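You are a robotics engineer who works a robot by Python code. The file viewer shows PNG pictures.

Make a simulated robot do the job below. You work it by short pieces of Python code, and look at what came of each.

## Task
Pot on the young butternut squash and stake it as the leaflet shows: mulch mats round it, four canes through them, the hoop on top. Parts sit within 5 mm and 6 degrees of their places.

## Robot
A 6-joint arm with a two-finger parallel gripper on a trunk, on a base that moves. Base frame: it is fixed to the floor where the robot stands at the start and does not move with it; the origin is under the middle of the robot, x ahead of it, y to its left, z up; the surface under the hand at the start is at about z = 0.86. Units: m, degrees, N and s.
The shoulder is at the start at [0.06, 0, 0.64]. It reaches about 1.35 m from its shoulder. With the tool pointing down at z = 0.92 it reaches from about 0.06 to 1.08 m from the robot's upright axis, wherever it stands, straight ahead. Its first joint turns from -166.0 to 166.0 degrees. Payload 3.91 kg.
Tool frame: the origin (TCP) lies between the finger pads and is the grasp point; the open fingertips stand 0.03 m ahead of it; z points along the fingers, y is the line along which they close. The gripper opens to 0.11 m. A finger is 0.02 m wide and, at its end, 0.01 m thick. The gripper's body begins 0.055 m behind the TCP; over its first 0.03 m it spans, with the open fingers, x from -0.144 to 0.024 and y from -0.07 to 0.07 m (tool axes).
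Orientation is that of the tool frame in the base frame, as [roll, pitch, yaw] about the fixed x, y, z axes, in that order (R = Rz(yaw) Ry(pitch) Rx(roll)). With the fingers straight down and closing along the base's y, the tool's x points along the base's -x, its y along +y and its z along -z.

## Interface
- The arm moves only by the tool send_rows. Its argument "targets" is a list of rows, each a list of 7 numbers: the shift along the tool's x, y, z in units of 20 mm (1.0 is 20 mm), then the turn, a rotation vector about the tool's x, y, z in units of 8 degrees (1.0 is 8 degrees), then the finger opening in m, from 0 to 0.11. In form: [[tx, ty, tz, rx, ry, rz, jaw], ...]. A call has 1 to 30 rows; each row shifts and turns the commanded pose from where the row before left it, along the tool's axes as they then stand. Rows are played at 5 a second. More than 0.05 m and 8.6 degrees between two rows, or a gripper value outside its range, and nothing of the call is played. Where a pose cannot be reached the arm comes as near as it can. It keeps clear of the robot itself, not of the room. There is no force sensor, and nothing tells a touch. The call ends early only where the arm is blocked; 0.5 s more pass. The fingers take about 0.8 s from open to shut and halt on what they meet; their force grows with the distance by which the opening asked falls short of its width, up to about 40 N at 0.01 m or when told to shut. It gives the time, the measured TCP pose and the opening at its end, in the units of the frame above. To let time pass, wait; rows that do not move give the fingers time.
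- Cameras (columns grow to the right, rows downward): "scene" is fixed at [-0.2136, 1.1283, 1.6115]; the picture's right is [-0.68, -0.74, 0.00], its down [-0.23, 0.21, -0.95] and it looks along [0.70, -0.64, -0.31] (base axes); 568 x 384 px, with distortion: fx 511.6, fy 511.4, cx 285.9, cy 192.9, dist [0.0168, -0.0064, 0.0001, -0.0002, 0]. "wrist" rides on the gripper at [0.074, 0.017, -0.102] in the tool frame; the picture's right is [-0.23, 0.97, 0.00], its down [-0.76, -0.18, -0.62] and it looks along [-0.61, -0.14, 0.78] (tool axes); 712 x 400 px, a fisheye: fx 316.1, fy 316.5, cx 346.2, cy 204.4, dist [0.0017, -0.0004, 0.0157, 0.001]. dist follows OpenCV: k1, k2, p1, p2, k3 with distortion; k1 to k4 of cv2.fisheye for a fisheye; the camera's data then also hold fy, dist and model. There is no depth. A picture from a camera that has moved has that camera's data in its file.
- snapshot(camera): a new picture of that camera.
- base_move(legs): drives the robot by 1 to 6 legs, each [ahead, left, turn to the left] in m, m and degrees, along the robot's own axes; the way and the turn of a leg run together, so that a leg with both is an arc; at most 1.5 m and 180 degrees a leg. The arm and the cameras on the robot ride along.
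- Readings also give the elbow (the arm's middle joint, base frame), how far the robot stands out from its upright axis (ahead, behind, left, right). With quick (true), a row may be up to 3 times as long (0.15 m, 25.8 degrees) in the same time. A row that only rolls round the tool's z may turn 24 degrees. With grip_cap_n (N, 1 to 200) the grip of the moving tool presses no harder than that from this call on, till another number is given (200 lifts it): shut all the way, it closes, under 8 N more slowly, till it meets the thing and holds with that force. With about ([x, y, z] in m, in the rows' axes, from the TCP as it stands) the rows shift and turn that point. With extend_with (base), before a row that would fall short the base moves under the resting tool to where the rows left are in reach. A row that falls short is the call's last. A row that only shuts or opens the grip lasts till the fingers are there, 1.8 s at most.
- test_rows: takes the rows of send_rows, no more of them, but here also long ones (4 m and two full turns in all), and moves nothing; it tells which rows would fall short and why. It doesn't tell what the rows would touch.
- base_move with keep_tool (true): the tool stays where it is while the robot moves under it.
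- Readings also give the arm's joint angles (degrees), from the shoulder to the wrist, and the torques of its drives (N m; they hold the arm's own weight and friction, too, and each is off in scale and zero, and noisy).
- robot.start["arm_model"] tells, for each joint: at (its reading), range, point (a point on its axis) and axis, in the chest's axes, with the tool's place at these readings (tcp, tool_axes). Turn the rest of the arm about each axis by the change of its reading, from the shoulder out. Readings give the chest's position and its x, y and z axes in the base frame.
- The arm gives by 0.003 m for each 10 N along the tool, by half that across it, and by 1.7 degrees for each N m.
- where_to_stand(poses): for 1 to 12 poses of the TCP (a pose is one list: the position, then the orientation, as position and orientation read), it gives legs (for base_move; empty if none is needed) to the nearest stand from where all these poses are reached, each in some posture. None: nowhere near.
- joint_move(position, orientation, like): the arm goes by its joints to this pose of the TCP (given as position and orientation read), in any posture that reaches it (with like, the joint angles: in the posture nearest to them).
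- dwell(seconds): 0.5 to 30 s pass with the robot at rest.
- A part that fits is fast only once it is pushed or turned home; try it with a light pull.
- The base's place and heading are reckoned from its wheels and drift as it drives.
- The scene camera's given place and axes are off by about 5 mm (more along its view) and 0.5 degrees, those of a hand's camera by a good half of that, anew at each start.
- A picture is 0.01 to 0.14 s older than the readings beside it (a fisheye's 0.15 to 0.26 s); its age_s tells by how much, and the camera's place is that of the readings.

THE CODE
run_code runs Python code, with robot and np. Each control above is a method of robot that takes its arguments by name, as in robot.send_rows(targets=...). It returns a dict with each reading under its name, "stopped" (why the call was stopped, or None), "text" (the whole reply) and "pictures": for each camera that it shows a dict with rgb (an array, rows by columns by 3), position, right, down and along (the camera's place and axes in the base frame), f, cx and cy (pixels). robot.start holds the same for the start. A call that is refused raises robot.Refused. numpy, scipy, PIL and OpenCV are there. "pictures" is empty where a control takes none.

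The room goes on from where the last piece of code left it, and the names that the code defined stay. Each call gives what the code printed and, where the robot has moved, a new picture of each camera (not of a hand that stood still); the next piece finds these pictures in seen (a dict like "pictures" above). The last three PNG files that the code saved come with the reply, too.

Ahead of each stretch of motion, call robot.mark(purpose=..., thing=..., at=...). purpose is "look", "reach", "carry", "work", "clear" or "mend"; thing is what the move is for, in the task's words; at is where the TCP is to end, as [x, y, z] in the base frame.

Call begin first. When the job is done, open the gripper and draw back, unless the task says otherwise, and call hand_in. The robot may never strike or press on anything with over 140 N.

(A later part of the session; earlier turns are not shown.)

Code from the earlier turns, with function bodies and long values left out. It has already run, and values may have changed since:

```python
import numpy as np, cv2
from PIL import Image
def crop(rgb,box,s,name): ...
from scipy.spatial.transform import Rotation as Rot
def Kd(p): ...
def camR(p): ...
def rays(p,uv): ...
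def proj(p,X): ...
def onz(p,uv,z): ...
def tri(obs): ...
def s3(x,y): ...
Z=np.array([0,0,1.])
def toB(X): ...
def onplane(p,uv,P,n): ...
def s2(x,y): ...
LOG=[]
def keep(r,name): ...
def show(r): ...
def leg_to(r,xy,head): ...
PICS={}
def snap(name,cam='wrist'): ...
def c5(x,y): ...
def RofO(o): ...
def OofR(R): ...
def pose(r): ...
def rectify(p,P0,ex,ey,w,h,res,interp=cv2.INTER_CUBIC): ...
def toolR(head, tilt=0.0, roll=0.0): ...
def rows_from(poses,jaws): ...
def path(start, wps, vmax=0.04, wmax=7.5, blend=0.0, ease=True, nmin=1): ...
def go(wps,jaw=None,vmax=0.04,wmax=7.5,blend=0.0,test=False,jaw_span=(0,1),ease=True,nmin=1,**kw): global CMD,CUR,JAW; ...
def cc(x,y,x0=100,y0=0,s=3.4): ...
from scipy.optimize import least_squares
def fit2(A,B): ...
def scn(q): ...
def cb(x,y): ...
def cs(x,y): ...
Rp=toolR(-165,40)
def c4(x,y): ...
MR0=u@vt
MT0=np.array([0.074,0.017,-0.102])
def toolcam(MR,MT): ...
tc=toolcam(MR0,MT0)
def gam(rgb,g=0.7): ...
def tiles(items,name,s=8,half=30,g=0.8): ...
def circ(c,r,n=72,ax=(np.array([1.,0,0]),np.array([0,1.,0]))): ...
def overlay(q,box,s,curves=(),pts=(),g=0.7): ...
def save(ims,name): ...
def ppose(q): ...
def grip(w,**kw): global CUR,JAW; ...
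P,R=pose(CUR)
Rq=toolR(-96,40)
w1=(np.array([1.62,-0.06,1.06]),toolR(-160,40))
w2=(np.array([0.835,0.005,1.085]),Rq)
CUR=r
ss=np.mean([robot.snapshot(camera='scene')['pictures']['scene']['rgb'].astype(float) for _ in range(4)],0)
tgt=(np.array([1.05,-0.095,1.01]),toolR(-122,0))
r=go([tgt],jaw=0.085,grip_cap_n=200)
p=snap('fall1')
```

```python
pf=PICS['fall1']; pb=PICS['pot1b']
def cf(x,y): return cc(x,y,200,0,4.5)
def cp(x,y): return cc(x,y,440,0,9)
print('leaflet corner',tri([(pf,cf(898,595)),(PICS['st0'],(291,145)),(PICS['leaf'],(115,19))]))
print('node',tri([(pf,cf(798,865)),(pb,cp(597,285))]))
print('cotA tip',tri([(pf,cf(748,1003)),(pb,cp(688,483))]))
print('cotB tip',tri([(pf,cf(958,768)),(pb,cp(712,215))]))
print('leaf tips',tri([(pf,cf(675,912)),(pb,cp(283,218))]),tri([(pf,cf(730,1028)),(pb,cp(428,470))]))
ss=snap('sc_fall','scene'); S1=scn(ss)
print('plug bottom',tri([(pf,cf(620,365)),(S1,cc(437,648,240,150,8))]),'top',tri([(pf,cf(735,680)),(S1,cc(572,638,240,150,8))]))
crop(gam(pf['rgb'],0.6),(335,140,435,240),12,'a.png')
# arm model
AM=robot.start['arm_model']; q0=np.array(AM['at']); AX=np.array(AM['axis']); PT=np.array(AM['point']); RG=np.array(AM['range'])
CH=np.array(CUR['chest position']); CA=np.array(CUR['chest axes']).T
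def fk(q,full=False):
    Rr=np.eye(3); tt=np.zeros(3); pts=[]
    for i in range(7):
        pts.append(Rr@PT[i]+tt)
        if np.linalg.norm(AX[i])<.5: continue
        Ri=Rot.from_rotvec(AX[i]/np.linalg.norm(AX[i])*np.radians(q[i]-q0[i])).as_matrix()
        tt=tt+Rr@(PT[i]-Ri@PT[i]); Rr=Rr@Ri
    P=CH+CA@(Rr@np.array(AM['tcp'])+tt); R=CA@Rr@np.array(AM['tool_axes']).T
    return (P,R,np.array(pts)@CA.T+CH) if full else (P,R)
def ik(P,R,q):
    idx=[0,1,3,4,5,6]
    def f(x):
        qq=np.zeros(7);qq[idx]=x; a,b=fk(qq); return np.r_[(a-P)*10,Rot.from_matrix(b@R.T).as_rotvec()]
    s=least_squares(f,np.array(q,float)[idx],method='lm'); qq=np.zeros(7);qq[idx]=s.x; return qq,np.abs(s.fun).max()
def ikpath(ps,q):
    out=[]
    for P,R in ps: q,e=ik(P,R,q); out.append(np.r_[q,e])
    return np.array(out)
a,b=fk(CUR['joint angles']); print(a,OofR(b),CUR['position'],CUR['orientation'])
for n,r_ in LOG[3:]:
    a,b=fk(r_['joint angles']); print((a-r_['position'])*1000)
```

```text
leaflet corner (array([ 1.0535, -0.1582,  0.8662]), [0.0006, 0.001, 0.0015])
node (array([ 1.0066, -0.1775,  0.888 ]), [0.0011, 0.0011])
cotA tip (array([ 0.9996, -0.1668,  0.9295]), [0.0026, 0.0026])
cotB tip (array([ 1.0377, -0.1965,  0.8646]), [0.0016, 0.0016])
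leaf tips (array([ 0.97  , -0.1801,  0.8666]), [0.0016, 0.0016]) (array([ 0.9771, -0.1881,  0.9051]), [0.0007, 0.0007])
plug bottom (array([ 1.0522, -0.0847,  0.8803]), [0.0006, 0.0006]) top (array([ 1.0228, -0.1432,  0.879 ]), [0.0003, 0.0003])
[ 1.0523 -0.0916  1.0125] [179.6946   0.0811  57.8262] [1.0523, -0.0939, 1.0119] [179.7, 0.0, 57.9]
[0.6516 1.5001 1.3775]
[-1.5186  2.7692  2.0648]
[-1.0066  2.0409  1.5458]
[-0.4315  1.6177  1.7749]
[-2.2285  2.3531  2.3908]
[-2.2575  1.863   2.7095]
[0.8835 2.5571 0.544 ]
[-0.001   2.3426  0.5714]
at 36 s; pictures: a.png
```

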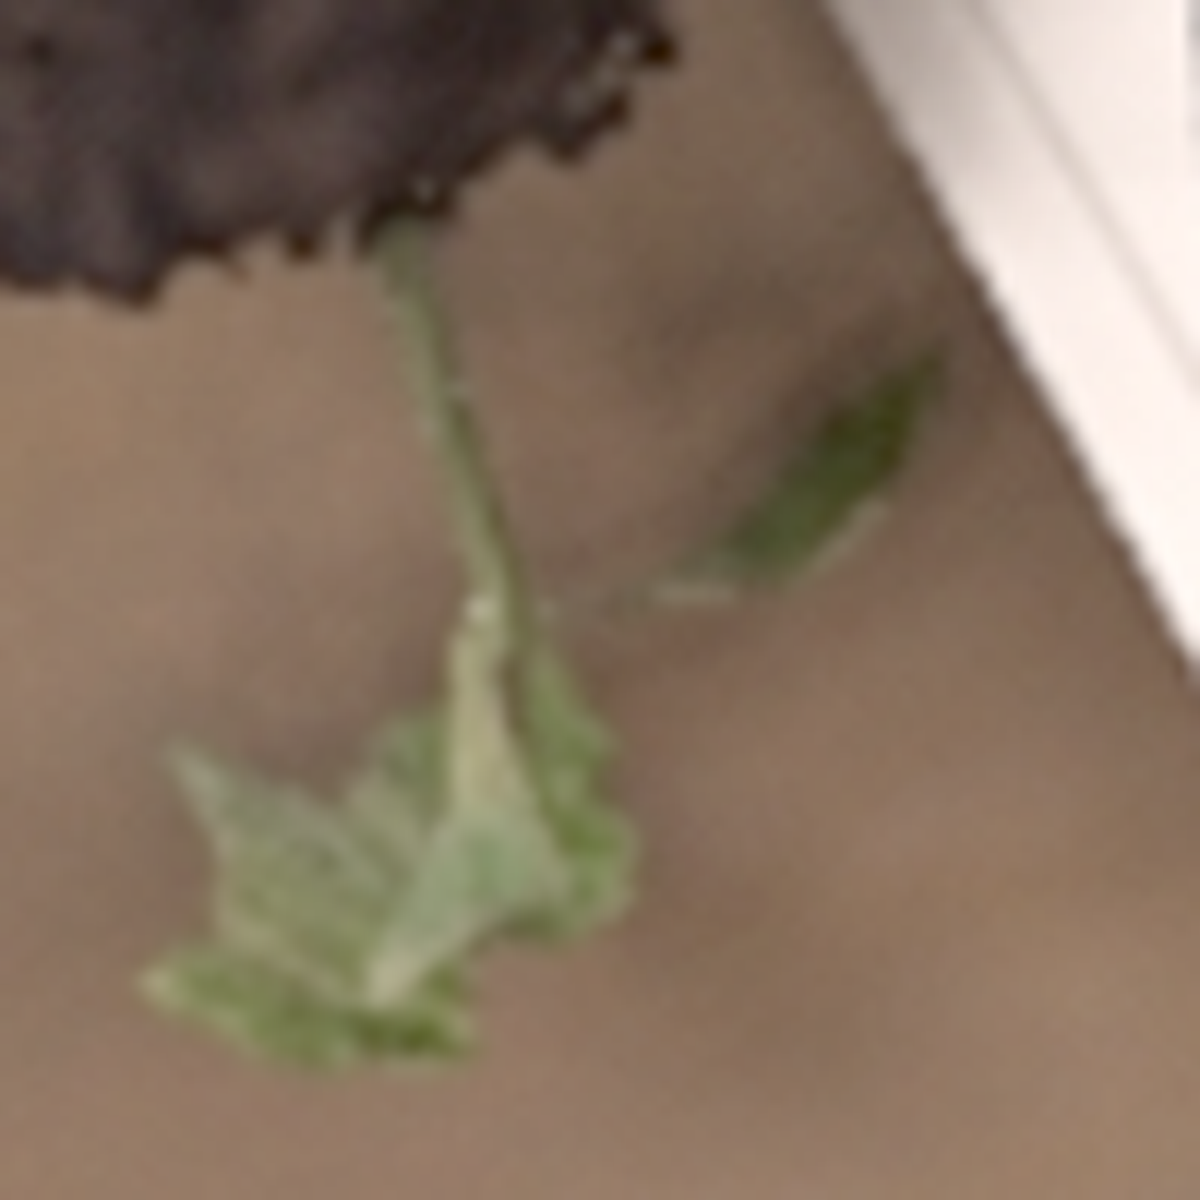

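```python
print('rail',onplane(tc,[(147,278),(556,221),(346,262)],np.array([0,0,-0.055]),np.array([0,0,1.])))
print('rail back',onplane(tc,[(124,338),(592,285)],np.array([0.02,0,0]),np.array([1.,0,0])))
# pot: joint fit of rim, holes from three pictures
pa=PICS['pot1']
def ca(x,y): return cc(x,y,80,0,4.5)
H1uv=[ca(347,410),ca(805,301),ca(889,540),ca(523,607)]
for z in (0.965,0.97,0.975):
    H=onz(pa,H1uv,z); print(z,np.linalg.norm(H-np.roll(H,1,0),axis=1),H.mean(0),np.degrees(np.arctan2(*(H-H.mean(0))[:,1::-1].T)))
c=np.array([0.729,-0.062])
cv_=[circ([*c,0.97],0.026),circ([*c,0.99],0.086),circ([*c,0.97],0.079),circ([*c,0.99],0.081)]
save([overlay(pa,(100,20,340,180),4,cv_,g=0.6),overlay(PICS['st0'],(0,120,140,260),4.5,cv_,g=0.6)],'a.png')
a_=np.array([np.cos(np.radians(-116.2)),np.sin(np.radians(-116.2)),0]); 
top=np.array([1.0255,-0.139,0.8875])
ax=(np.cross(Z,a_),Z)
cv_=[circ(top,0.025,ax=ax),circ(top-0.06*a_,0.021,ax=ax),np.array([top-0.06*a_,top+0.08*a_])]
save([overlay(pf,(290,50,430,240),6,cv_,g=0.6),overlay(pb,(460,0,580,80),6,cv_,g=0.6)],'b.png')
```

```text
rail [[ 0.0242 -0.0533 -0.055 ]
 [ 0.0215  0.0554 -0.055 ]
 [ 0.0214  0.0047 -0.055 ]]
rail back [[ 0.02   -0.0574 -0.0728]
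 [ 0.02    0.0558 -0.0733]]
0.965 [0.0843 0.0844 0.0858 0.085 ] [ 0.7184 -0.0691  0.965 ] [ 116.8752   27.3249  -63.4187 -153.3611]
0.97 [0.0816 0.0816 0.083  0.0822] [ 0.7232 -0.0628  0.97  ] [ 116.8752   27.3249  -63.4187 -153.3611]
0.975 [0.0788 0.0788 0.0801 0.0794] [ 0.728  -0.0564  0.975 ] [ 116.8752   27.3249  -63.4187 -153.3611]
at 36 s; pictures: a.png, b.png
```

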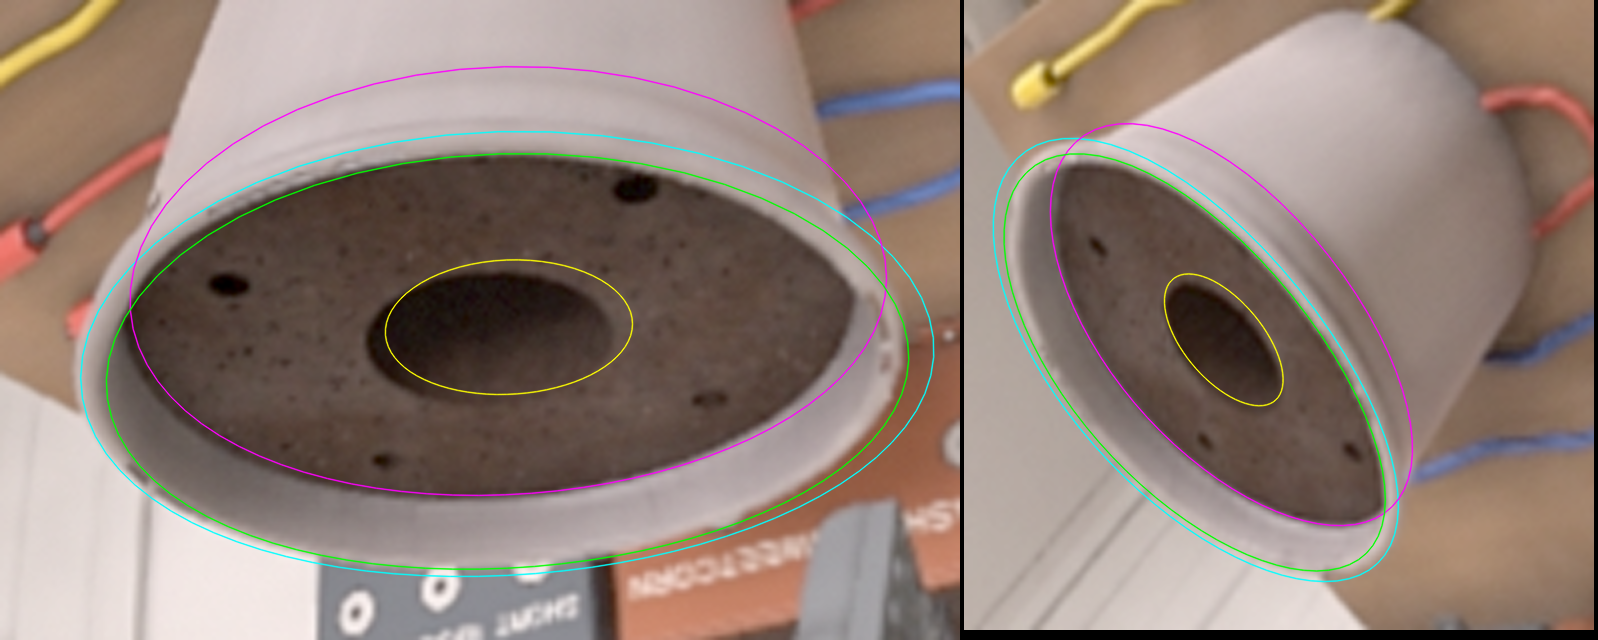

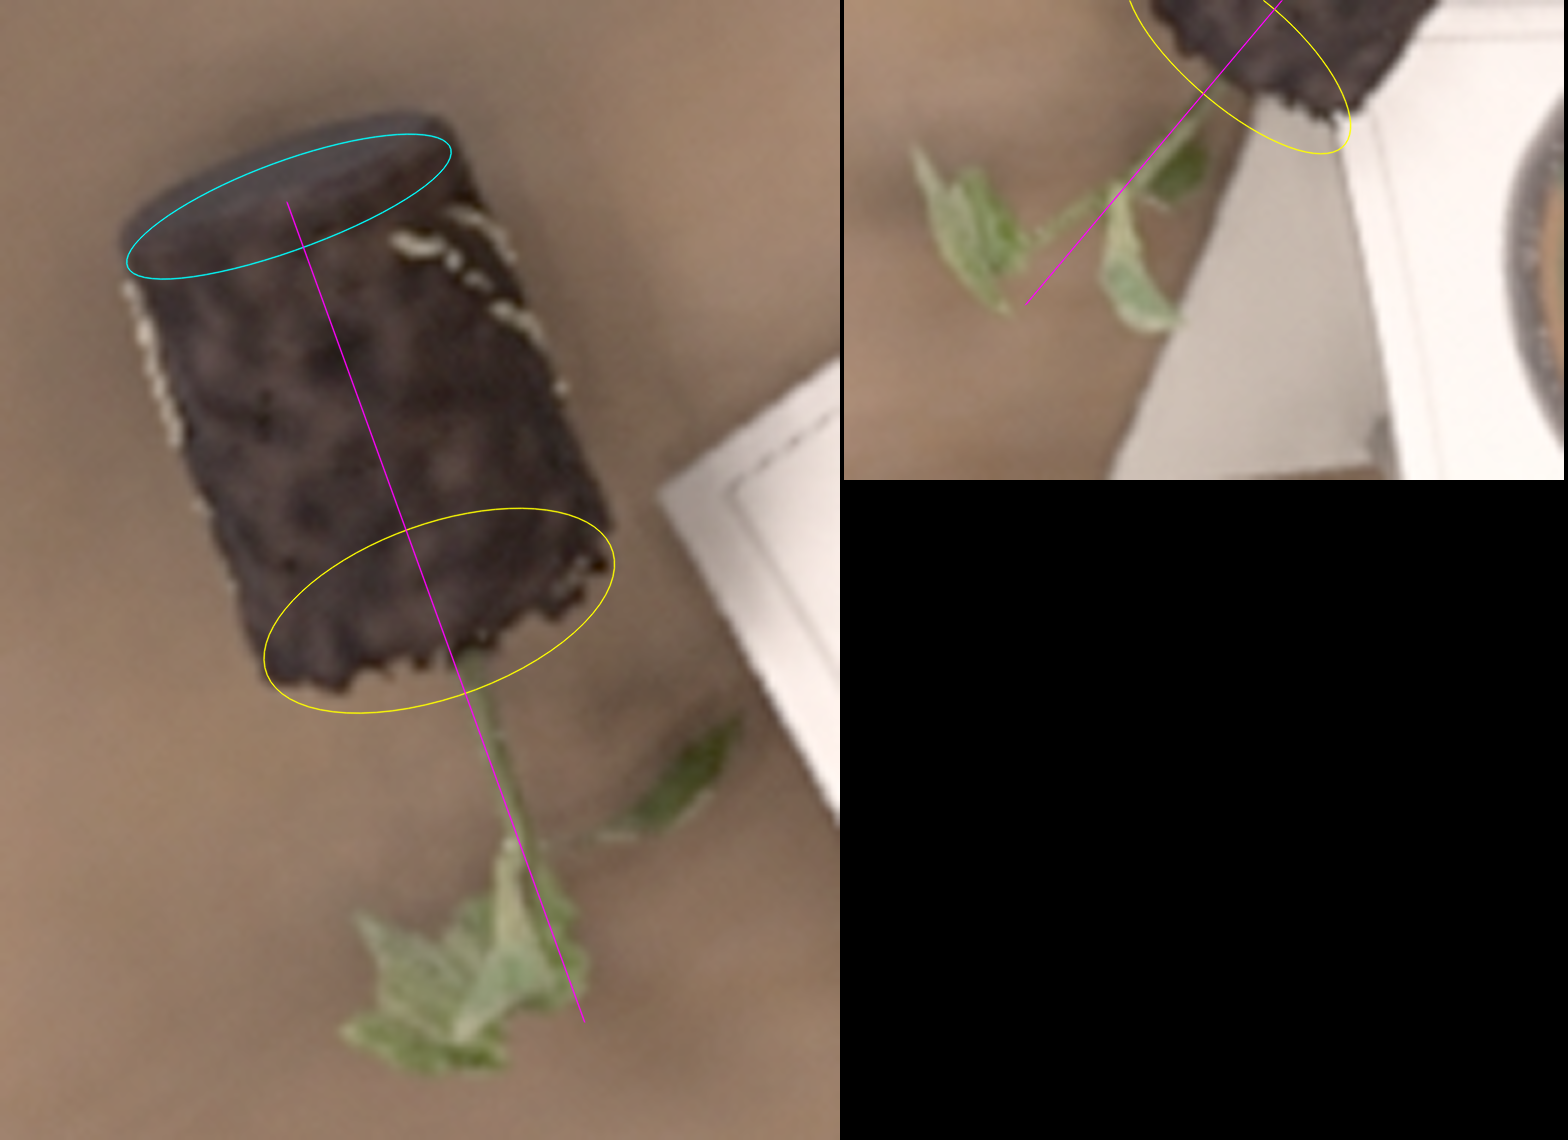

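```python
print('trough',onz(pb,[(432,85),(331,106)],0.864))
top=np.array([1.0268,-0.1352,0.8875]); g=top-0.016*a_
Rg=toolR(-116.2,-25); Tg=g-0.014*Rg[:,2]; print(g,Tg)
Rf=toolR(-45,65); POT=np.array([0.725,-0.061,0.971])
def tcpfor(gp,R,d=0.014): return np.array(gp)-d*R[:,2]
wps=[(Tg+np.array([-0.005,0.02,0.05]),Rg),(tcpfor([0.93,-0.05,1.03],toolR(-100,35)),toolR(-100,35)),(tcpfor([0.76,-0.055,1.055],Rf),Rf),(tcpfor(POT+[0,0,0.02],Rf),Rf)]
ps=path((Tg,Rg),wps,blend=1.5); print(len(ps)); print(np.round(ikpath(ps,CUR['joint angles']),1))
CMD=(np.array([1.0513,-0.0946,1.012]),toolR(-122,0))
robot.mark(purpose="mend",thing="young butternut squash",at=Tg.tolist())
r=go([(Tg+[0,0,0.045],Rg)],jaw=0.068,vmax=0.025,wmax=6)
p=snap('fall2'); print(ppose(p)[0],OofR(ppose(p)[1]))
cv_=[circ(top,0.025,ax=ax),circ(top-0.06*a_,0.021,ax=ax),np.array([top-0.06*a_,top+0.08*a_])]
save([overlay(p,(200,0,520,270),4.5,cv_,g=0.6)],'a.png')
```

```text
trough [[ 0.9163 -0.3085  0.864 ]
 [ 0.7572 -0.2942  0.864 ]]
[ 1.0339 -0.1208  0.8875] [ 1.0313 -0.1262  0.9002]
23
[[  29.3   11.5    0.    96.5   -2.7   96.9   -5.9    0. ]
 [  29.7   10.7    0.    95.8   -2.8   98.3   -6.4    0. ]
 [  30.5    9.2    0.    95.1   -2.9   98.7   -7.8    0. ]
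 [  31.8    7.1    0.    95.1   -2.5   96.1  -10.4    0. ]
 [  33.4    4.8    0.    95.8   -1.5   91.5  -13.8    0. ]
 [  35.3    2.5    0.    97.     0.3   85.9  -17.6    0. ]
 [  37.4    0.3    0.    98.2    2.7   80.5  -22.     0. ]
 [  39.7   -1.7    0.    99.6    6.    75.1  -26.9    0. ]
 [  42.2   -3.5    0.   100.9   10.1   70.   -32.5    0. ]
 [  44.9   -5.1    0.   102.3   15.4   65.3  -38.9    0. ]
 [  47.8   -6.1    0.   103.3   21.9   61.9  -46.8    0. ]
 [  51.    -5.8    0.   103.3   29.3   61.3  -56.1    0. ]
 [  54.    -4.2    0.   102.2   36.5   63.6  -65.8    0. ]
 [  56.7   -1.5    0.   100.    42.3   68.3  -74.7    0. ]
 [  59.     1.6    0.    97.4   47.    73.8  -82.3    0. ]
 [  60.9    4.9    0.    94.4   50.7   79.7  -88.8    0. ]
 [  62.4    8.4    0.    90.9   53.7   85.8  -94.3    0. ]
 [  63.5   12.1    0.    87.1   56.2   92.1  -99.     0. ]
 [  64.3   15.9    0.    83.    58.2   98.4 -103.     0. ]
 [  64.8   19.3    0.    79.6   59.5  103.  -106.2    0. ]
 [  65.2   22.4    0.    77.2   60.1  105.9 -109.     0. ]
 [  65.4   24.3    0.    76.9   59.7  105.8 -110.9    0. ]
 [  65.5   25.4    0.    76.9   59.4  105.4 -111.8    0. ]]
None pos [1.0288, -0.1262, 0.9457] ori [179.8, -24.9, 63.8] w 0.0676 base [1.37, 0.4447, -93.1]
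 j [29.6, 10.3, 0.0, 92.9, -2.6, 101.4, -6.4] tq [-3.51, -34.38, 2.44, -18.59, -0.11, 0.96, -0.35]
 n 6 err mm [-2.4519 -0.0474  0.5117] deg [-0.1698 -0.1186 -0.0844]
[ 1.0265 -0.126   0.9468] [179.8238 -24.9374  63.8287]
at 38 s; pictures: scene, wrist, a.png
```

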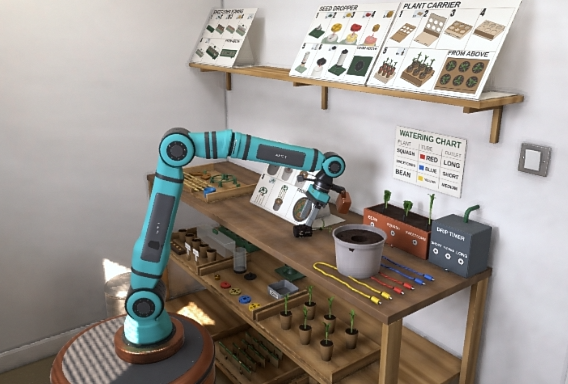

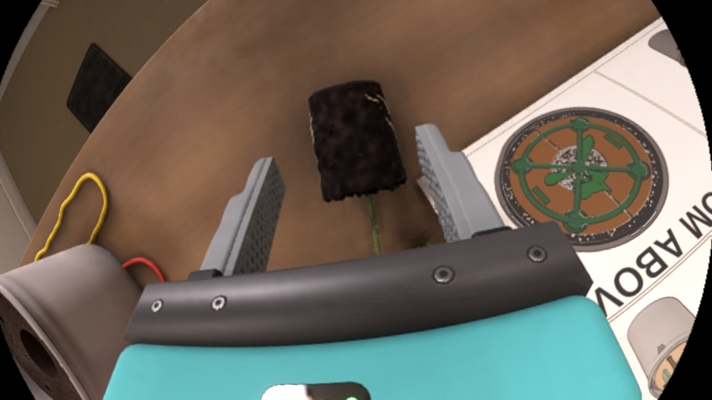

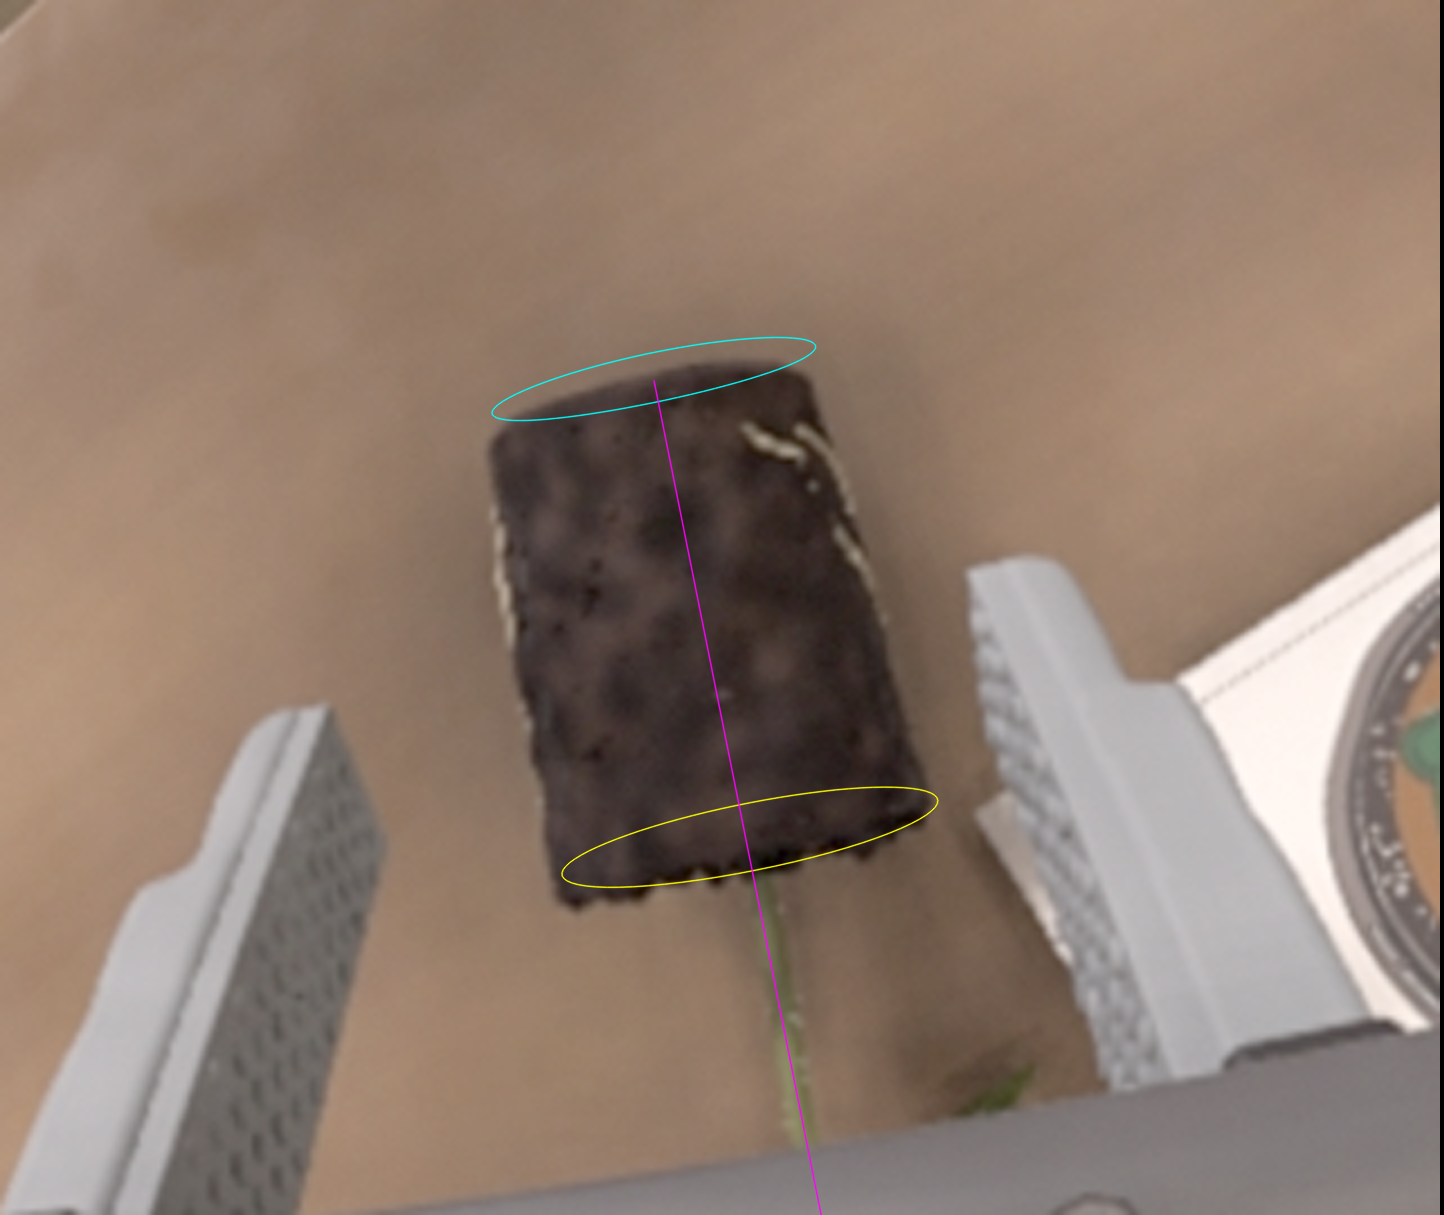

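```python
p=PICS['fall2']; CMD=(ppose(p)[0],Rg)
l_=np.cross(Z,a_); print(l_)
T=Tg+0.003*a_-0.0007*l_+[0,0,0.0003]
robot.mark(purpose="mend",thing="young butternut squash",at=T.tolist())
r=go([(T,Rg)],jaw=0.064,vmax=0.018)
snap('fall3')
r=grip(0.0,grip_cap_n=30)
snap('fall4')
T2=T+np.array([-0.004,0.015,0.04])
r=go([(T2,Rg)],vmax=0.018)
p=snap('fall5')
save([overlay(PICS[k],(240,20,470,270),2.5,g=0.5) for k in('fall3','fall4','fall5')],'a.png')
```

```text
[ 0.8973 -0.4415  0.    ]
None pos [1.0314, -0.1262, 0.8987] ori [179.8, -25.0, 63.8] w 0.0636 base [1.37, 0.4447, -93.1]
 j [29.4, 11.2, 0.0, 96.9, -2.5, 96.7, -6.0] tq [-2.71, -35.31, 2.43, -17.52, -0.24, 0.72, -0.23]
 n 5 err mm [ 2.1007  2.3354 -1.7883] deg [-0.08   -0.1626 -0.0845]
None pos [1.0314, -0.1261, 0.8989] ori [179.8, -25.0, 63.8] w 0.0478 base [1.37, 0.4447, -93.1]
 j [29.4, 11.2, 0.0, 96.9, -2.5, 96.7, -6.0] tq [-3.5, -33.92, 1.73, -17.41, -0.19, 0.5, -0.27]
None pos [1.0273, -0.1112, 0.9369] ori [179.9, -25.0, 63.7] w 0.0478 base [1.37, 0.4447, -93.1]
 j [30.3, 9.4, 0.0, 95.0, -2.8, 100.3, -7.0] tq [-4.31, -33.8, 2.39, -18.09, -0.25, 1.05, -0.21]
 n 4 err mm [ 2.0007  2.3354 -3.5883] deg [-0.0401 -0.0813 -0.1423]
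at 42 s; pictures: scene, wrist, a.png
```

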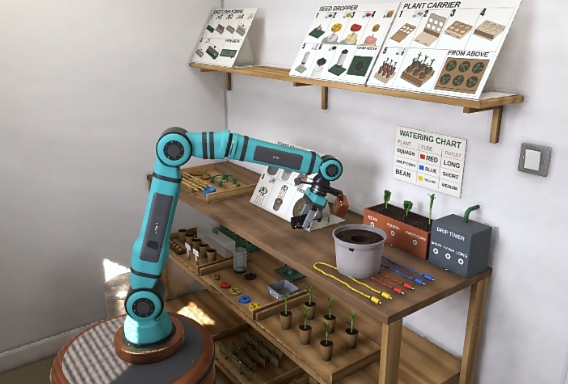

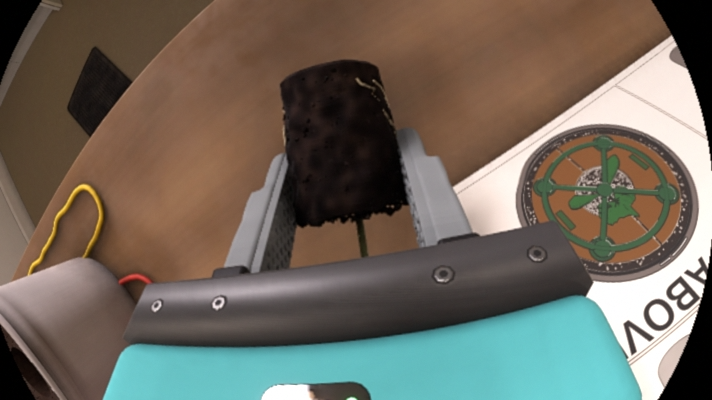

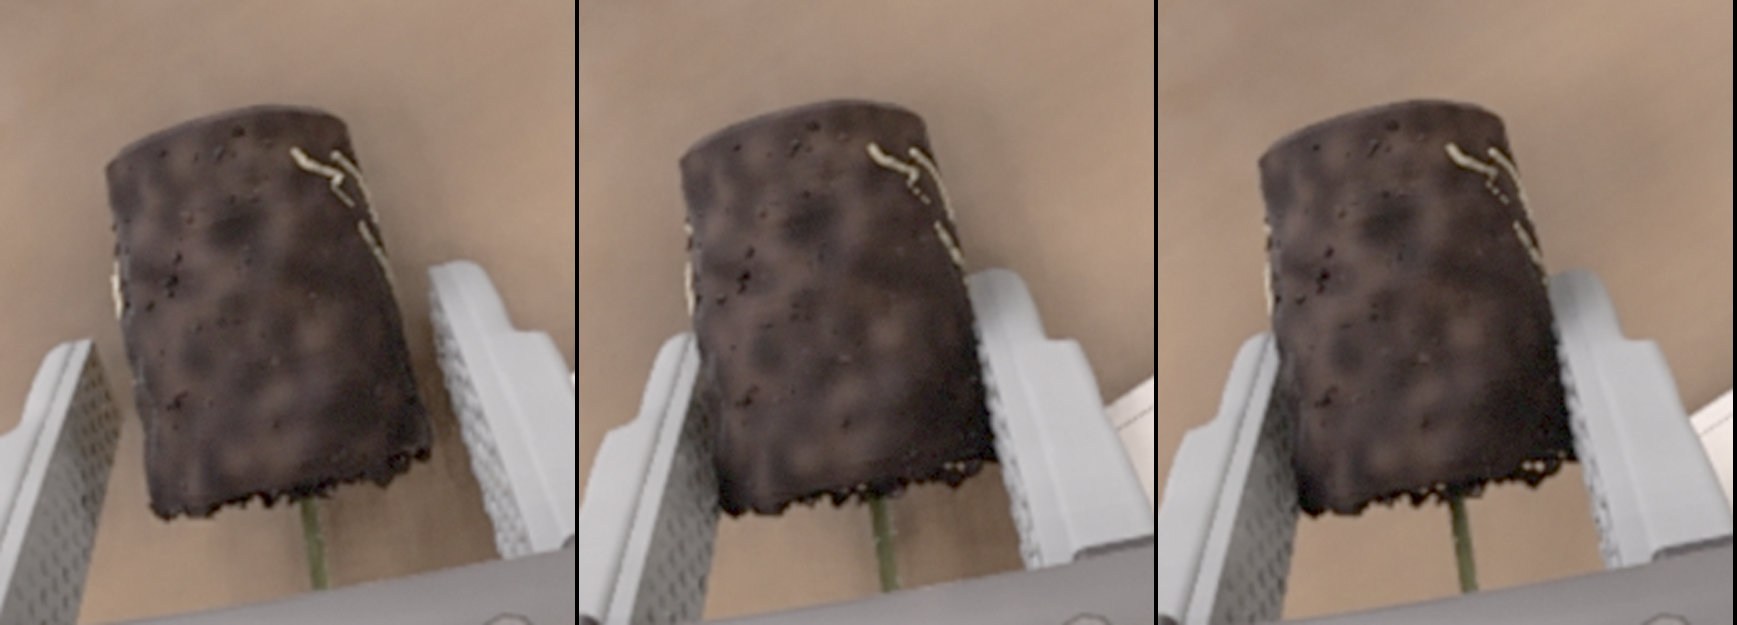

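```python
p=PICS['fall5']
# small mount correction from the fingertips
MR=MR0@Rot.from_rotvec([1.5/316,0,0]).as_matrix(); MT=MT0.copy()
tc=toolcam(MR,MT); print(proj(tc,[[0.01,-.055,0.03],[-0.01,-.055,0.03],[0.01,.055,0.03],[-0.01,.055,0.03]]).ravel())
def intool(q): t_=dict(tc); t_['rgb']=q['rgb']; return t_
at_=Rg.T@a_; gt=np.array([0,0,0.014])
def plugcurves(gt,at_,e=0.016):
    e1=np.array([0,1.,0]); e2=np.cross(at_,e1); tp=gt+e*at_
    return [circ(tp,0.025,ax=(e1,e2)),circ(tp-0.059*at_,0.021,ax=(e1,e2)),np.array([tp-0.06*at_,tp+0.04*at_])]
CMD=(pose(CUR)[0],Rg)
w1=(tcpfor([0.965,-0.07,0.99],toolR(-104,22)),toolR(-104,22)); w2=(tcpfor([0.865,-0.045,1.045],toolR(-80,62)),toolR(-80,62))
robot.mark(purpose="carry",thing="young butternut squash",at=tcpfor(POT+[0,0,0.02],Rf).tolist())
r=go([w1,w2],blend=2,vmax=0.025,wmax=7)
p2=snap('fall6'); print(ppose(p2)[0],OofR(ppose(p2)[1]))
save([overlay(intool(k),(250,30,450,270),4,plugcurves(gt,at_),g=0.5) for k in(p,p2)],'a.png')
```

```text
[236.1327 164.762  251.0358 195.6187 457.3409 118.8771 459.146  155.3662]
None pos [0.8644, -0.0316, 1.053] ori [179.6, 61.9, 99.6] w 0.0478 base [1.37, 0.4447, -93.1]
 j [62.8, -0.6, 0.0, 104.1, 64.9, 71.4, -95.8] tq [-3.44, -25.19, 2.14, -18.57, 0.74, 0.4, -0.17]
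 n 16 err mm [1.5465 1.2265 1.4274] deg [ 0.1306 -0.1683 -0.047 ]
[ 0.8635 -0.032   1.0531] [179.75    62.0941  99.6223]
at 46 s; pictures: scene, wrist, a.png
```

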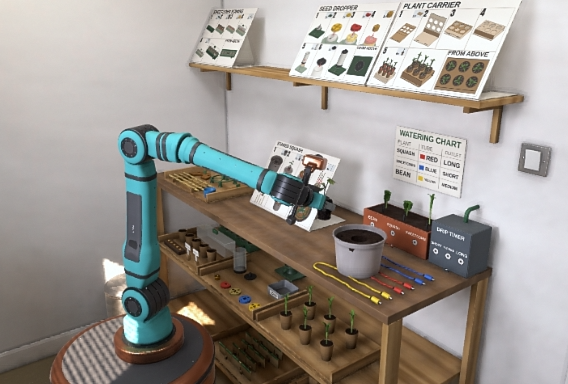

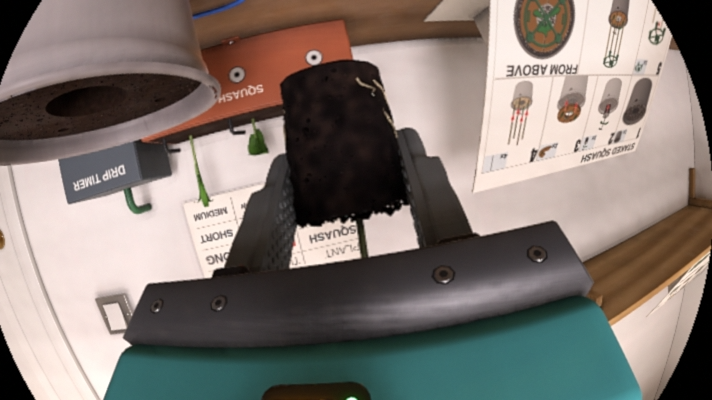

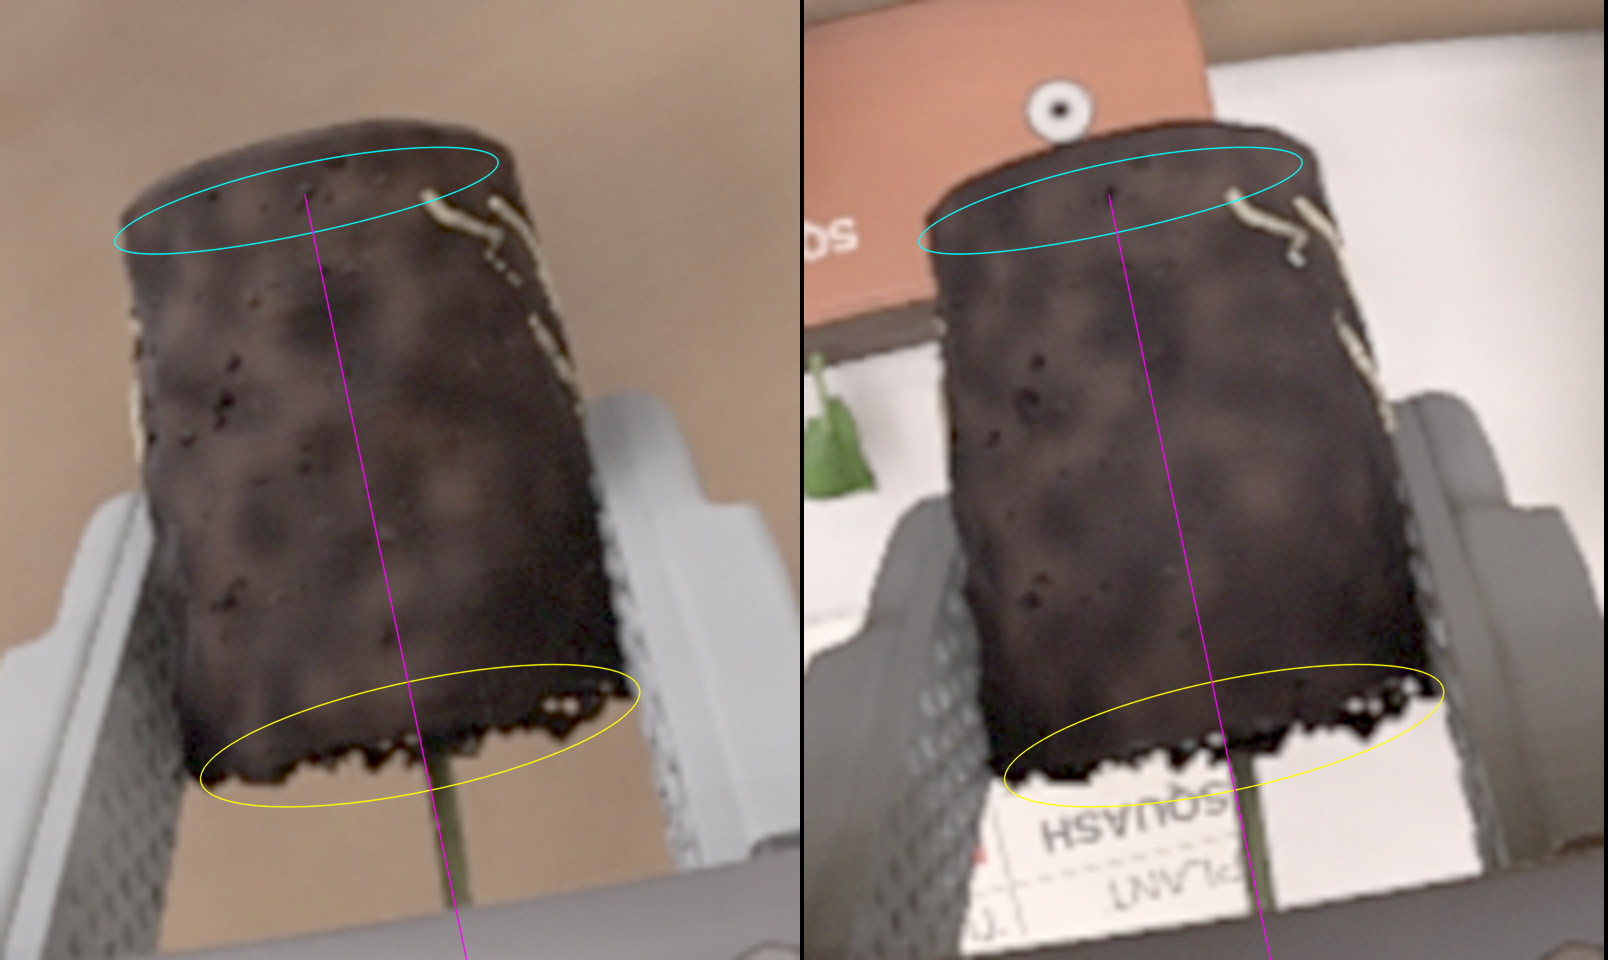

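```python
def potcurves(c): return [circ(c,0.026),circ(c+[0,0,0.02],0.084),circ(c,0.078),circ(c+[0,0,0.02],0.079)]
im1=overlay(p2,(0,40,240,180),4,potcurves(POT),g=0.6)
CMD=(pose(CUR)[0],toolR(-80,62))
w1=(tcpfor([0.76,-0.058,1.056],toolR(-52,65)),toolR(-52,65)); w2=(tcpfor(POT+[0,0,0.085],Rf),Rf); w3=(tcpfor(POT+[0,0,0.063],Rf),Rf)
r=go([w1,w2,w3],blend=0.8,vmax=0.025,wmax=7)
p=snap('ins1'); P,R=ppose(p); print(P,OofR(R))
gt=np.array([0,0,0.013])
pc=[P+c@R.T for c in plugcurves(gt,at_,0.0135)]
save([im1],'b.png')
save([overlay(p,(130,0,560,230),3.6,potcurves(POT)+pc+[circ([*(P+R@gt)[:2],0.971],0.021)],g=0.5)],'a.png')
```

```text
None pos [0.7168, -0.0539, 1.0387] ori [179.5, 64.9, 134.8] w 0.0478 base [1.37, 0.4447, -93.1]
 j [65.4, 24.5, 0.0, 73.6, 60.5, 107.5, -108.1] tq [-2.66, -45.57, 2.41, -18.37, 0.67, 0.72, -0.11]
 n 9 err mm [ 0.772  -1.872  -1.2167] deg [ 0.2203 -0.0794  0.253 ]
[ 0.7154 -0.0521  1.0384] [179.4159  65.0331 134.6037]
at 48 s; pictures: scene, wrist, b.png, a.png
```

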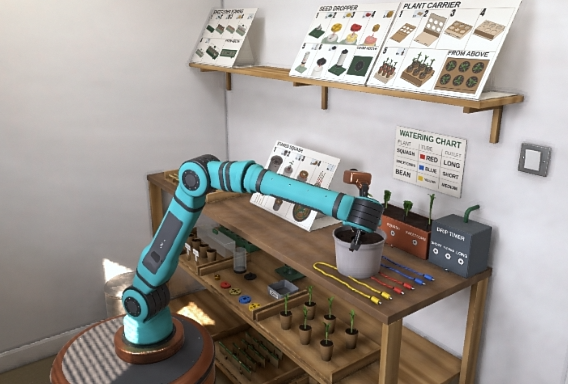

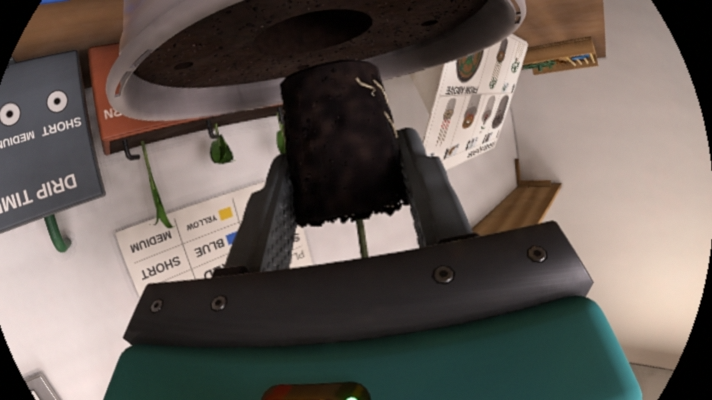

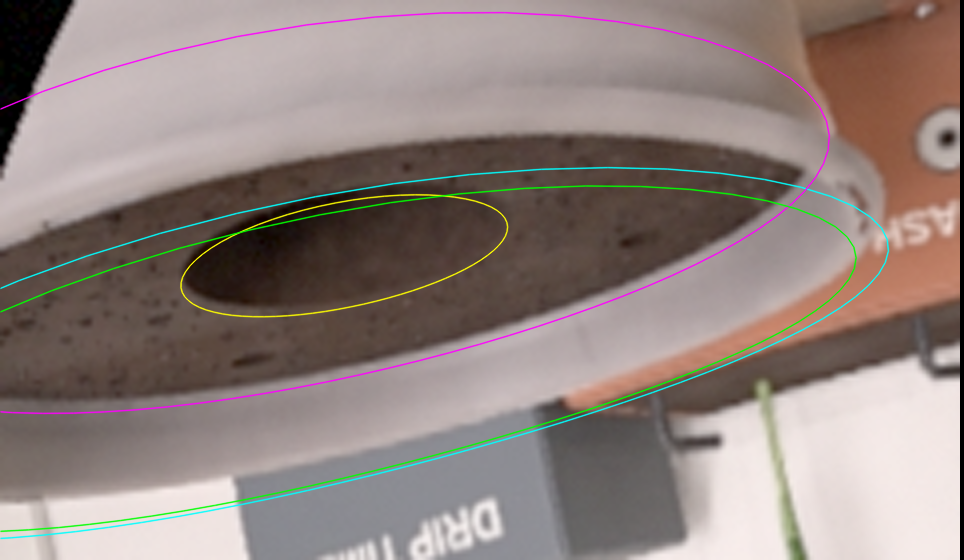

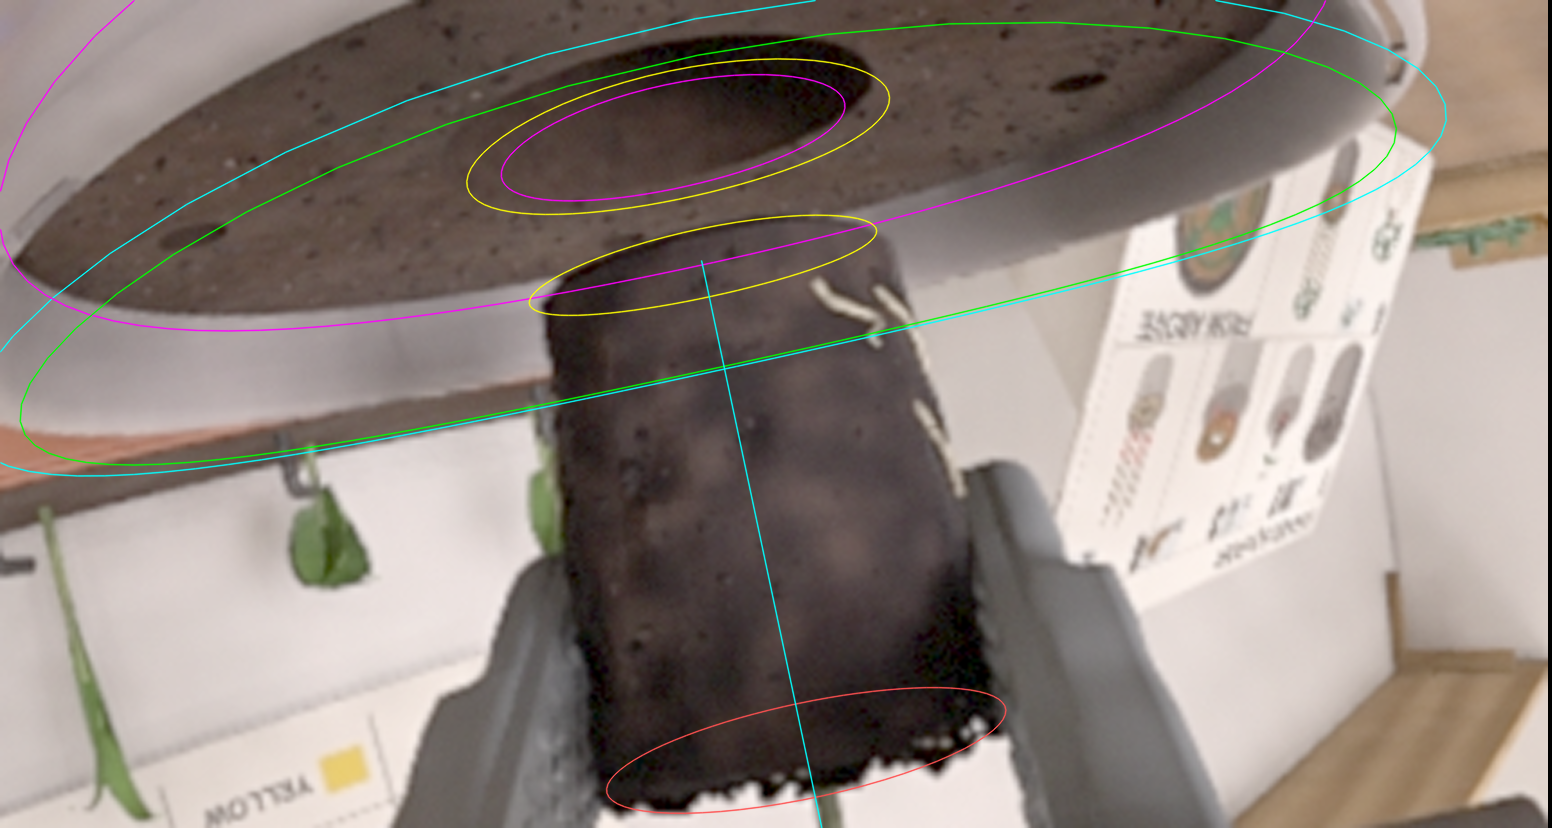

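```python
from scipy.ndimage import map_coordinates, gaussian_filter
def corr(q,d=np.zeros(6)):
    # picture with the mount correction, plus a small pose change d (m, rad in base axes)
    P,R=ppose(q); c=dict(q); Rc=Rot.from_rotvec(d[3:]).as_matrix()@R@MR
    c.update(position=P+R@MT+d[:3],right=Rc[:,0],down=Rc[:,1],along=Rc[:,2]); return c
def gray(q,s=0.7): return gaussian_filter(np.sqrt(q['rgb'].astype(float).mean(2)/255),s)
def edgepts(q,X,pol,rng=4,G=None,thr=0.01):
    # X: 3D polyline; find edges along image normals; pol: +1 brighter to the outside, -1 darker, 0 any
    G=gray(q) if G is None else G; uv=proj(q,X); t=np.gradient(uv,axis=0); t/=np.linalg.norm(t,axis=1)[:,None]; n=np.c_[t[:,1],-t[:,0]]
    n*=np.sign(((uv-uv.mean(0))*n).sum()); s=np.arange(-rng,rng+.01,0.25); out=[]
    for i in range(len(uv)):
        pts=uv[i]+s[:,None]*n[i]
        if pts.min()<1 or pts[:,0].max()>710 or pts[:,1].max()>398: out.append([np.nan]*3); continue
        v=np.mean([map_coordinates(G,(pts+k*t[i])[:,::-1].T,order=1) for k in(-1,0,1)],0); g=np.gradient(gaussian_filter(v,2),0.25); g=np.abs(g) if pol==0 else g*pol
        k=np.argmax(g)
        if g[k]<thr or k in(0,len(s)-1): out.append([np.nan]*3); continue
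        dk=0.5*(g[k-1]-g[k+1])/(g[k-1]-2*g[k]+g[k+1]); out.append([*(uv[i]+(s[k]+dk*0.25)*n[i]),g[k]])
    return np.array(out)
def ci(x,y): return cc(x,y,130,0,3.6)
def cq(x,y): return cc(x,y,0,40,4)
def c5(x,y): return cc(x,y,180,10,5)
OBS={'pot0':dict(holes={0:c5(335,333),1:c5(813,323),2:c5(803,744),3:c5(384,741)},
        hole=[c5(434,540),c5(727,540),c5(580,402),c5(470,445),c5(690,445),c5(465,625),c5(700,625)],
        soil=[c5(600,893),c5(400,848),c5(830,848),c5(1018,520),c5(960,700),c5(250,735),c5(172,480)],rimin=[c5(580,111),c5(800,145)],rimout=[c5(99,490),c5(1070,560),c5(600,971),c5(400,925),c5(900,880),c5(590,69)]),
     'pot1':dict(holes={0:ca(347,410),1:ca(805,301),2:ca(889,540),3:ca(523,607)},hole=[ca(502,475),ca(640,395),ca(560,535),ca(779,465),ca(560,412),ca(730,412)],
        soil=[ca(630,651),ca(400,618),ca(850,613),ca(1000,515),ca(280,540)],rimin=[ca(640,264),ca(400,312),ca(900,303),ca(280,385),ca(1000,362)],rimout=[ca(174,505),ca(1107,480),ca(640,729),ca(400,703),ca(950,660)]),
     'ins1':dict(holes={2:ci(194,236),1:ci(1078,83)},hole=[ci(876,72),ci(760,35),ci(640,54),ci(800,140),ci(700,174)],
        soil=[ci(200,314),ci(400,302),ci(80,298),ci(1000,168),ci(1150,100)],rimin=[ci(100,175),ci(250,65)],rimout=[ci(100,437),ci(300,421),ci(500,388),ci(1000,268),ci(1426,30)])}
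def holesW(c,yaw,rh): a=np.radians(yaw-90*np.arange(4)); return c+rh*np.c_[np.cos(a),np.sin(a),np.zeros(4)]
def dcurve(q,X,pts):
    uv=proj(q,X); out=[]
    for p_ in pts:
        d=uv-p_; i=np.argmin((d**2).sum(1)); t=uv[(i+1)%(len(uv)-1)]-uv[(i-1)%(len(uv)-1)]; t/=np.linalg.norm(t); out.append(d[i,0]*t[1]-d[i,1]*t[0])
    return np.array(out)
names=list(OBS)
def resid(x):
    r0,rs,hr,ri,ro,yaw=x[:6]; res=[]
    for k,n in enumerate(names):
        c=x[6+6*k:9+6*k]; w=x[9+6*k:12+6*k]; q=corr(PICS[n],np.r_[0,0,0,w]); o=OBS[n]; H=holesW(c,yaw,0.0577)
        for i,uv in o['holes'].items(): res+=list((proj(q,[H[i]])[0]-uv)*1.5)
        res+=list(dcurve(q,circ(c,r0,200),o['hole']))+list(dcurve(q,circ(c,rs,300),o['soil']))+list(dcurve(q,circ(c+[0,0,hr],ri,300),o['rimin']))+list(dcurve(q,circ(c+[0,0,hr-0.001],ro,300),o['rimout']))
        res+=list(w/np.radians(0.6))
    return np.array(res)
x0=np.r_[0.026,0.078,0.018,0.079,0.084,116.9,np.tile(np.r_[POT,0,0,0],3)]
s=least_squares(resid,x0,x_scale=np.r_[[1e-3]*5,1,np.tile([1e-3]*3+[3e-3]*3,3)],diff_step=None,loss='soft_l1'); print(s.x[:6]); print(s.x[6:].reshape(-1,6)*[1,1,1,57.3,57.3,57.3]); print(np.round(s.fun,1))
P,R=ppose(PICS['ins1']); print('grip point',P+R@gt,'plug bottom',P+R@(gt-0.0455*at_))
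```

```text
[  0.0265   0.0765   0.017    0.0807   0.0848 116.711 ]
[[ 0.7279 -0.0631  0.9691 -0.0233 -0.2345 -0.1901]
 [ 0.7232 -0.0624  0.9692 -0.1497 -0.0913 -0.1942]
 [ 0.7231 -0.06    0.9677  0.1013 -0.1724  0.4121]]
[ -0.1  -0.5   0.4  -0.1   0.5   0.   -0.2   0.   -0.1  -0.2   0.   -0.1   0.9   0.9   0.3  -0.3   0.6   2.4   1.2  -0.6   1.8   0.   -2.    2.6  -0.2  -0.2
  -0.9  -1.8  -0.1   1.1  -0.   -0.4  -0.3   0.3  -0.1   0.6   0.7  -0.2  -0.4   0.8   0.1  -0.2  -0.2   0.1  -0.3  -0.3  -0.5  -0.1  -0.3   0.2  -1.3  -1.2
   0.2  -0.7   1.   -1.7  -0.2   0.3   1.1   0.3  -0.7   0.7  -0.2  -0.2  -0.3 175.4   3.   -0.5   0.4   1.1  -1.3  -2.9   0.1   0.   -0.5  -0.4  -0.1   0.7
  -0.9  -0.8   2.6   0.1   0.8   1.5   0.   -0.4   0.2  -0.3   0.7]
grip point [ 0.7238 -0.0604  1.0329] plug bottom [ 0.7239 -0.0603  0.9874]
at 48 s; pictures: none, as the robot has not moved
```

```python
p=PICS['ins1']; P,R=ppose(p); CMD=(P,Rf)
T=P+np.array([-0.0007,0.0003,-0.0455])
robot.mark(purpose="carry",thing="young butternut squash",at=T.tolist())
r=go([(T,Rf)],vmax=0.012)
snap('ins2')
T2=T-0.075*Rf[:,2]+[0,0,0.03]
robot.mark(purpose="clear",thing="young butternut squash",at=T2.tolist())
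r=grip(0.066)
snap('ins3')
save([overlay(PICS[k],(150,0,560,270),2,g=0.5) for k in('ins2','ins3')],'a.png')
```

```text
None pos [0.7159, -0.0542, 0.9915] ori [179.3, 65.0, 134.6] w 0.0479 base [1.3701, 0.4446, -93.1]
 j [65.4, 25.2, 0.0, 77.2, 59.3, 105.3, -112.0] tq [-3.51, -46.73, 1.66, -18.65, 0.83, 1.1, -0.2]
 n 6 err mm [ 1.1915 -2.4106 -1.3604] deg [ 0.2085 -0.2099  0.2344]
None pos [0.7139, -0.0533, 0.9924] ori [179.2, 65.0, 134.4] w 0.0657 base [1.37, 0.4447, -93.1]
 j [65.4, 25.2, 0.0, 77.3, 59.3, 105.3, -111.9] tq [-2.64, -46.71, 2.44, -17.86, 0.65, 1.09, -0.2]
at 51 s; pictures: scene, wrist, a.png
```

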